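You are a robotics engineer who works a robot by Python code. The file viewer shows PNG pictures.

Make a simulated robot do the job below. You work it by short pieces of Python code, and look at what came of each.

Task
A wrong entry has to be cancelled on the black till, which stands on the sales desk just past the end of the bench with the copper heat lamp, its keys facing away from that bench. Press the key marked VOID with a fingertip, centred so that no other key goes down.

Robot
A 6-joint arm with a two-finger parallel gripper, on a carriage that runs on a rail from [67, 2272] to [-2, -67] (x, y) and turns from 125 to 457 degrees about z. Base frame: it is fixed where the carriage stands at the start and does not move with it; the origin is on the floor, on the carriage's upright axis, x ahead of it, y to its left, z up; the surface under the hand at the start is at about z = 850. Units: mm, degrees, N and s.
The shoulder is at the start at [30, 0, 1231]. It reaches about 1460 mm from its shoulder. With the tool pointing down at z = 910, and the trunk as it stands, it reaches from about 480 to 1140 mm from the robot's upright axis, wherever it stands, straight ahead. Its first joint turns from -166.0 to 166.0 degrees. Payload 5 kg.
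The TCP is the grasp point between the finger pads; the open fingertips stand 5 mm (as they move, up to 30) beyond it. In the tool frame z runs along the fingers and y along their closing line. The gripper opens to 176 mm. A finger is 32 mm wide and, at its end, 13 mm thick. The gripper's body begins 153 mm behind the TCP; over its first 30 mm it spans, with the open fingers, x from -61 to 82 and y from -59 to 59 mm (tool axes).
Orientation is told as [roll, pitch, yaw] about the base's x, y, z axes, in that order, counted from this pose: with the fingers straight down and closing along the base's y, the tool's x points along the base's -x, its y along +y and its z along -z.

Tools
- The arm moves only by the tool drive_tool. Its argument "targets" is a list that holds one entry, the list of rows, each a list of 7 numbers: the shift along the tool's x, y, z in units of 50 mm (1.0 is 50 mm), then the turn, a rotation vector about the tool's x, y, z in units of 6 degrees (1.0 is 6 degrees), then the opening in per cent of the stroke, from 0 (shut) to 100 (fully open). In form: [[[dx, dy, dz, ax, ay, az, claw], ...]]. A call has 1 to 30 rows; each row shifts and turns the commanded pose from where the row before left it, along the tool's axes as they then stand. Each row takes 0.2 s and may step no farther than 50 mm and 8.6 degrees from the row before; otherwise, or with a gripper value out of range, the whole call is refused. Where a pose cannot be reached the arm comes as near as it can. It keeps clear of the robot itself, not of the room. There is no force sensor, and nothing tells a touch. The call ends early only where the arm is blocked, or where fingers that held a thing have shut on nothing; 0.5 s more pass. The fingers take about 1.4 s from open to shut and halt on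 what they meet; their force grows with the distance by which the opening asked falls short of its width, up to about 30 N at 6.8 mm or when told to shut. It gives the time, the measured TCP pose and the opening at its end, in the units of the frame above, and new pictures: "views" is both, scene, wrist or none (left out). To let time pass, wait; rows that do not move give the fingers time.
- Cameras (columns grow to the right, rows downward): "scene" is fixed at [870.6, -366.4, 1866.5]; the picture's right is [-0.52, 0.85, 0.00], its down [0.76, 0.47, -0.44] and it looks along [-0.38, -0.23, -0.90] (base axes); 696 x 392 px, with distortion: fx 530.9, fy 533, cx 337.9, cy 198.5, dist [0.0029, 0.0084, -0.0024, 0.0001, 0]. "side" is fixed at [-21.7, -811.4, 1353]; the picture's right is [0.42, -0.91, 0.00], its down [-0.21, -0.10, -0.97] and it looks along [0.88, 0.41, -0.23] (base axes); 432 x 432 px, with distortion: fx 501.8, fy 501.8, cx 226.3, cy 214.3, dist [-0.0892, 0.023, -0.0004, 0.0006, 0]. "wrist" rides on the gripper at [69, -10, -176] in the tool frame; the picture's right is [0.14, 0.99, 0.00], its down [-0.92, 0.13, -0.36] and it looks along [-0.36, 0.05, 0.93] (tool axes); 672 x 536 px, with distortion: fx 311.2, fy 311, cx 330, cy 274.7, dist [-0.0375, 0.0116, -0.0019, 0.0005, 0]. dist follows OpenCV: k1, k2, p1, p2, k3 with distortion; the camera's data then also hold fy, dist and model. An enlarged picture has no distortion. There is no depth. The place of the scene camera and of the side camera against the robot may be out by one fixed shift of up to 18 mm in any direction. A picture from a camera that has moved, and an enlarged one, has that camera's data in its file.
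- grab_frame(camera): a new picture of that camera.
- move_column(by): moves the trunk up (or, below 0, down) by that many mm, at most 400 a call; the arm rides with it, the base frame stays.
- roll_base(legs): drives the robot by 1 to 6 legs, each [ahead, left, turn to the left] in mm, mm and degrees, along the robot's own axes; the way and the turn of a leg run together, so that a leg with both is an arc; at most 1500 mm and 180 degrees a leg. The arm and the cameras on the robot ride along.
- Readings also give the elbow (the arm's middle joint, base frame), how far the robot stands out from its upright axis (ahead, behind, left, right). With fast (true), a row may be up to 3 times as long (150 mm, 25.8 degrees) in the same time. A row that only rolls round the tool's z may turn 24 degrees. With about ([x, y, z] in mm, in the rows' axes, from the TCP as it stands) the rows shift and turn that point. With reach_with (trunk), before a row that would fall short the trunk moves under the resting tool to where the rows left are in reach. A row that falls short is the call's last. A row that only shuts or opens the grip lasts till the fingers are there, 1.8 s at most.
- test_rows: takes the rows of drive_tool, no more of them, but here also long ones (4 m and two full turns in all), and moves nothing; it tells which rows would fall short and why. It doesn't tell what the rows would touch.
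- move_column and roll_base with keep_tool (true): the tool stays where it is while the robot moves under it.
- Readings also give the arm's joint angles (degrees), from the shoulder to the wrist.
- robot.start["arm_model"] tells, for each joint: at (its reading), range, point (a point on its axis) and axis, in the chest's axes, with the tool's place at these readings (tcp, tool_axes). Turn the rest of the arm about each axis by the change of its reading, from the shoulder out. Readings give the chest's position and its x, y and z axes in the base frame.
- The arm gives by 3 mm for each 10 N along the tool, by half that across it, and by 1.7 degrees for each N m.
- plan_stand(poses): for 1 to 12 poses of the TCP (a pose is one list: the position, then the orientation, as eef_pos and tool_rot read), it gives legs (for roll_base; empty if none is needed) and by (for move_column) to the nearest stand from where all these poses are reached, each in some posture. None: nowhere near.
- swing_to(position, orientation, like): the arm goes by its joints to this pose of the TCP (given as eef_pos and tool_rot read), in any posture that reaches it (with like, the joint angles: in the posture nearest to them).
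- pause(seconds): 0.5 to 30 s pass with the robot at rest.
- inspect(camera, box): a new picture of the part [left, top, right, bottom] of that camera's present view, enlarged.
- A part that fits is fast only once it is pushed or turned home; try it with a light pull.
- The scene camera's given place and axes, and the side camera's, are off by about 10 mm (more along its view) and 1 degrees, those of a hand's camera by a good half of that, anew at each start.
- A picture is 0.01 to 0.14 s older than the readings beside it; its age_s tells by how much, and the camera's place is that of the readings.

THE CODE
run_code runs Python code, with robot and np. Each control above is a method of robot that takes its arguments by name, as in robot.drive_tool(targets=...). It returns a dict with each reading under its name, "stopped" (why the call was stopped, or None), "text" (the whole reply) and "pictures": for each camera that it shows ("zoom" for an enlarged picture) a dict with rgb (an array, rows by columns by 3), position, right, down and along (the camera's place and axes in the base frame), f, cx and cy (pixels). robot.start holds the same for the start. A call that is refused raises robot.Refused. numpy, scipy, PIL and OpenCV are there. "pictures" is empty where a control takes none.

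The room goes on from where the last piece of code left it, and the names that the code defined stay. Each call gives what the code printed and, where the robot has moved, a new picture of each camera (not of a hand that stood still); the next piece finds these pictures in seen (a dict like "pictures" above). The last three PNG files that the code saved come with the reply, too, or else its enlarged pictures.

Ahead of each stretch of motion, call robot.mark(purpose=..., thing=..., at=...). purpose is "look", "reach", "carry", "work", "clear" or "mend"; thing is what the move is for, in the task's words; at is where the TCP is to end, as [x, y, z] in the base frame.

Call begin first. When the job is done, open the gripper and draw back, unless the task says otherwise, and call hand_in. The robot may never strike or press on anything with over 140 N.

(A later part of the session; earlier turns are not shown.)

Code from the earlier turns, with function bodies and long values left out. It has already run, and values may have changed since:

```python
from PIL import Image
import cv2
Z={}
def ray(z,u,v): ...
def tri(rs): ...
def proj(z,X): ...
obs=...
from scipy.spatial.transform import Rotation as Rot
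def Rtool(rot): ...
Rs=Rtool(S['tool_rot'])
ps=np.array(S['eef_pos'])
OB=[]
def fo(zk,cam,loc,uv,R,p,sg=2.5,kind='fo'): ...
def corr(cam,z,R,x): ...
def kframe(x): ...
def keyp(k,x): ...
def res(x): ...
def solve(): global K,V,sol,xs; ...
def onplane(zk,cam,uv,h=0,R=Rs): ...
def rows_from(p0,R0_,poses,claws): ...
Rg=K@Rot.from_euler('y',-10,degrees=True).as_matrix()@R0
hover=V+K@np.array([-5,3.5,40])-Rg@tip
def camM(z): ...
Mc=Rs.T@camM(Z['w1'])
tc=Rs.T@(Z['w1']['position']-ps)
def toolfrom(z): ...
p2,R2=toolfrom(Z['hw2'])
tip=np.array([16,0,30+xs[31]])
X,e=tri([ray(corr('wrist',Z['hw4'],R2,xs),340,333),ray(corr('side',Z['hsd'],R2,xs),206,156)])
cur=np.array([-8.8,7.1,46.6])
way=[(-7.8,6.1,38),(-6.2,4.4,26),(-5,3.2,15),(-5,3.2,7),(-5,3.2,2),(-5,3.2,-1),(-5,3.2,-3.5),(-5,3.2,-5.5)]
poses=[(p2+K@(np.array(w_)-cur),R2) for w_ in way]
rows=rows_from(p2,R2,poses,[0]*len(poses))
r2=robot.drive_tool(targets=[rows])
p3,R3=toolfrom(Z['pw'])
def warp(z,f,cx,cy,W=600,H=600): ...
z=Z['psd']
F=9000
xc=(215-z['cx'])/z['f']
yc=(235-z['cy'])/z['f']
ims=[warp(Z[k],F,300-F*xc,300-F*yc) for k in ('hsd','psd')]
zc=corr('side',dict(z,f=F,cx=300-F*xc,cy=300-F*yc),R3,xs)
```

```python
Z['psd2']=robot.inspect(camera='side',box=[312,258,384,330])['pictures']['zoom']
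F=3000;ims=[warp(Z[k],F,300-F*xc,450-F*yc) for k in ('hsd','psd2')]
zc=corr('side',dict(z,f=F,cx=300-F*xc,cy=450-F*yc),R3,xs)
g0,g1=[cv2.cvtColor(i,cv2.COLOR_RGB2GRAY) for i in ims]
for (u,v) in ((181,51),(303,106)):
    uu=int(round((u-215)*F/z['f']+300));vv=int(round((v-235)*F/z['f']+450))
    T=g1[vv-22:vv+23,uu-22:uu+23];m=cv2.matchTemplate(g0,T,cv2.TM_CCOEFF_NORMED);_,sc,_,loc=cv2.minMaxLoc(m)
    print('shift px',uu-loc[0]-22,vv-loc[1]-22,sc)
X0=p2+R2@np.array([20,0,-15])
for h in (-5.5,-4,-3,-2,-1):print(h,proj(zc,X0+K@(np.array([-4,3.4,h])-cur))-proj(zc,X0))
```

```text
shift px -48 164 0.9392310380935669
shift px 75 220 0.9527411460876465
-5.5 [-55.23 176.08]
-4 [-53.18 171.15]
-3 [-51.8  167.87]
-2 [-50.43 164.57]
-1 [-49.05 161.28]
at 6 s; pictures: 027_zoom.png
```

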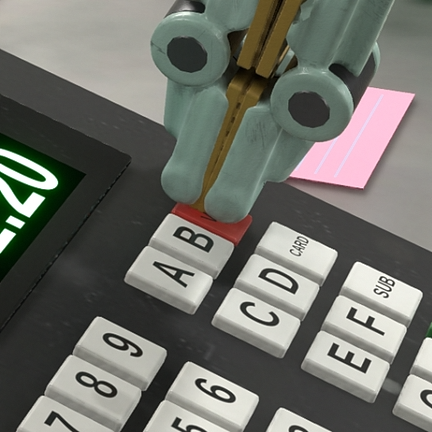

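```python
d=R2.T@(-1.5*K[:,2])/50
robot.mark(purpose='work',thing='key marked VOID',at=[float(v) for v in p3-0.5*K[:,2]])
r3=robot.drive_tool(targets=[[[float(v) for v in d]+[0,0,0,0]]]);print(r3['text'])
Z['psd3']=robot.inspect(camera='side',box=[312,258,384,330])['pictures']['zoom']
F=9000
Image.fromarray(np.hstack([warp(Z[k],F,300-F*xc,300-F*yc) for k in ('psd','psd3')])).save('cmp.png')
```

```text
time: 5.9
eef_pos: [736.6, -679.1, 1053.3]
tool_rot: [17.5, -9.8, -4.6]
width: 0.0
joint angles: [50.2, 57.3, 0.0, 60.4, 20.3, 69.7, -55.5]
elbow: [395.8, -438.4, 1540.1]
joints allow a turn about the tool's z of: [220.0, -110.0]
trunk travel left (down, up): [-198.0, 152.0]
robot x, y, heading: [-0.8, -0.2, -0.0]
stands out: [767.0, 247.0, 2506.0, 845.0]
chest position: [0.2, -0.8, 1230.4]
chest axes: [[1.0, -0.0001, 0.0002], [0.0001, 1.0, -0.0002], [-0.0002, 0.0002, 1.0]]
at 6 s; pictures: scene, wrist, side, cmp.png
```

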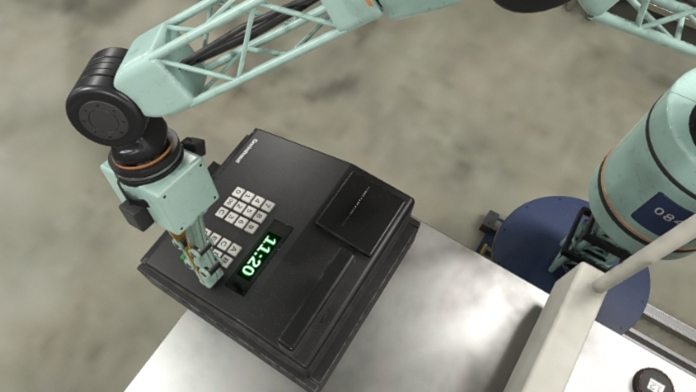

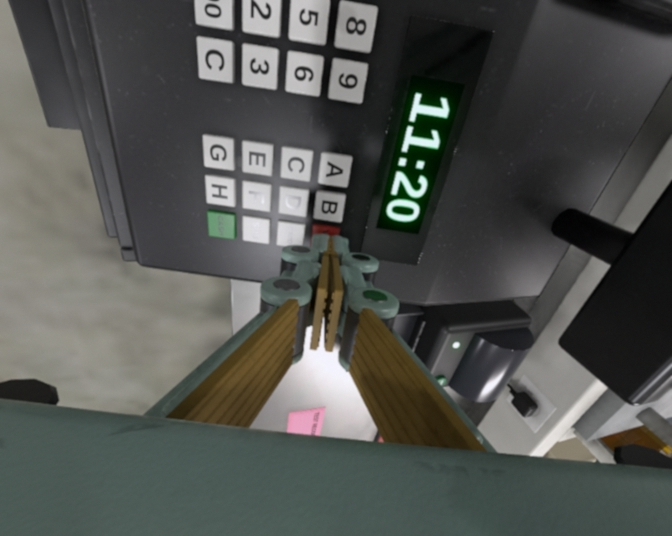

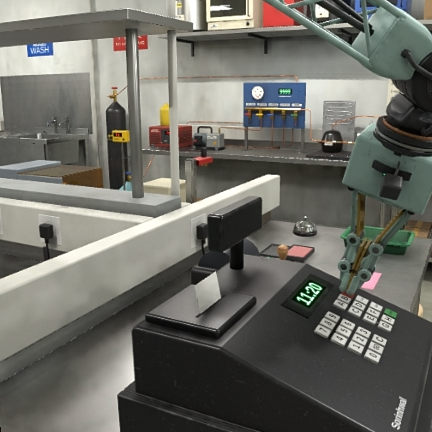

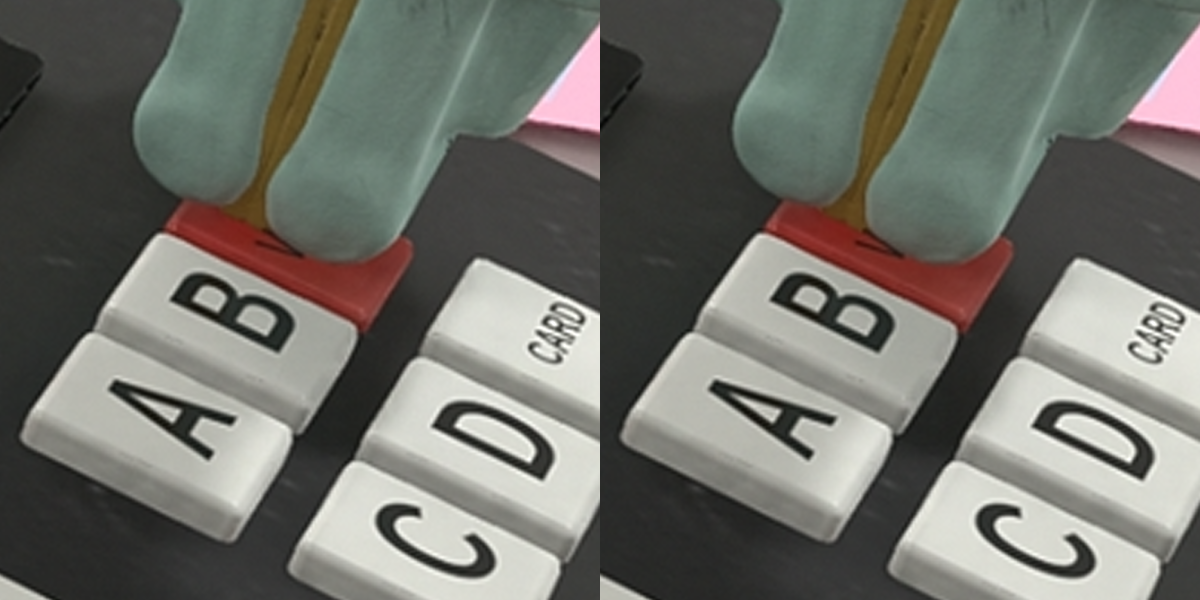

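```python
steps=[8,18,26,28,26,22,16,10,6];cl=[0,0,0,17,34,51,68,85,100]
rows=[[float(v) for v in R2.T@(s*K[:,2])/50]+[0,0,0,c_] for s,c_ in zip(steps,cl)]
robot.mark(purpose='clear',thing='key marked VOID',at=[float(v) for v in poses[-1][0]+(sum(steps)-1.5)*K[:,2]])
r4=robot.drive_tool(targets=[rows]);print(r4['text'])
Z['esd']=robot.inspect(camera='side',box=[305,280,405,370])['pictures']['zoom']
Image.fromarray(np.hstack([Z['sd1']['rgb'],Z['esd']['rgb']]).astype(np.uint8)).save('cmp.png')
```

```text
time: 8.2
eef_pos: [733.0, -727.7, 1198.5]
tool_rot: [17.7, -9.9, -4.4]
width: 175.6
joint angles: [52.1, 57.7, 0.0, 41.1, 19.0, 88.3, -51.0]
elbow: [379.4, -450.9, 1540.3]
joints allow a turn about the tool's z of: [220.0, -120.0]
trunk travel left (down, up): [-198.0, 152.0]
robot x, y, heading: [-0.8, -0.2, -0.0]
stands out: [764.0, 247.0, 2506.0, 891.0]
chest position: [0.9, -1.1, 1230.3]
chest axes: [[1.0, 0.0, -0.0004], [0.0, 1.0, 0.0002], [0.0004, -0.0002, 1.0]]
at 8 s; pictures: scene, wrist, side, cmp.png
```

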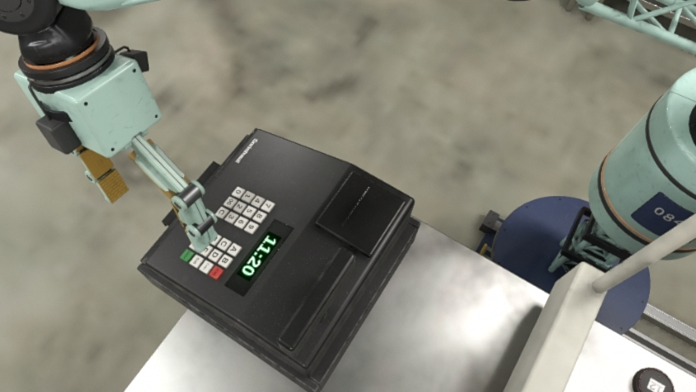

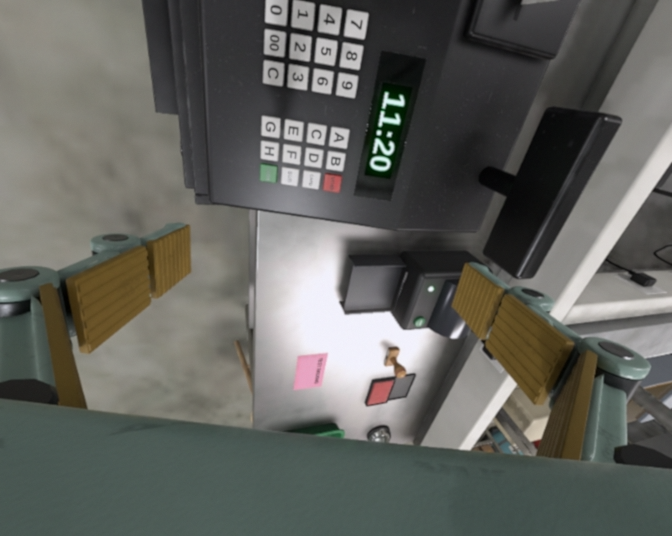

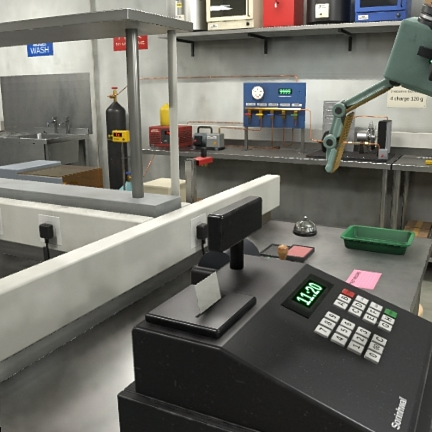

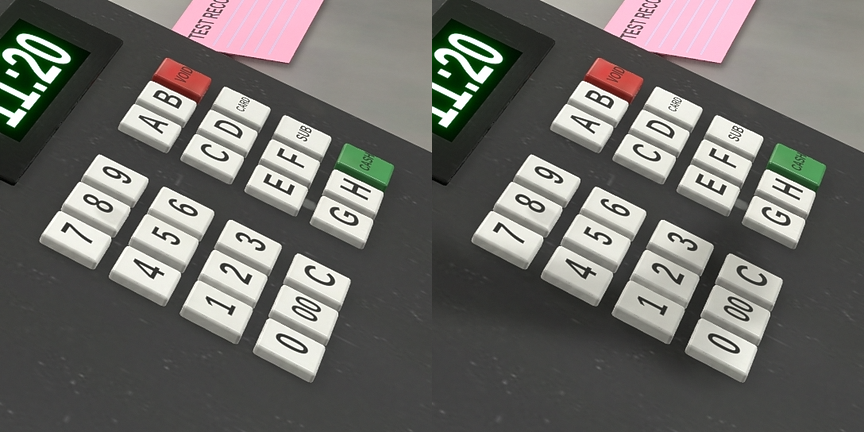

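Request:
hand_in()

```text
Handed in.
```

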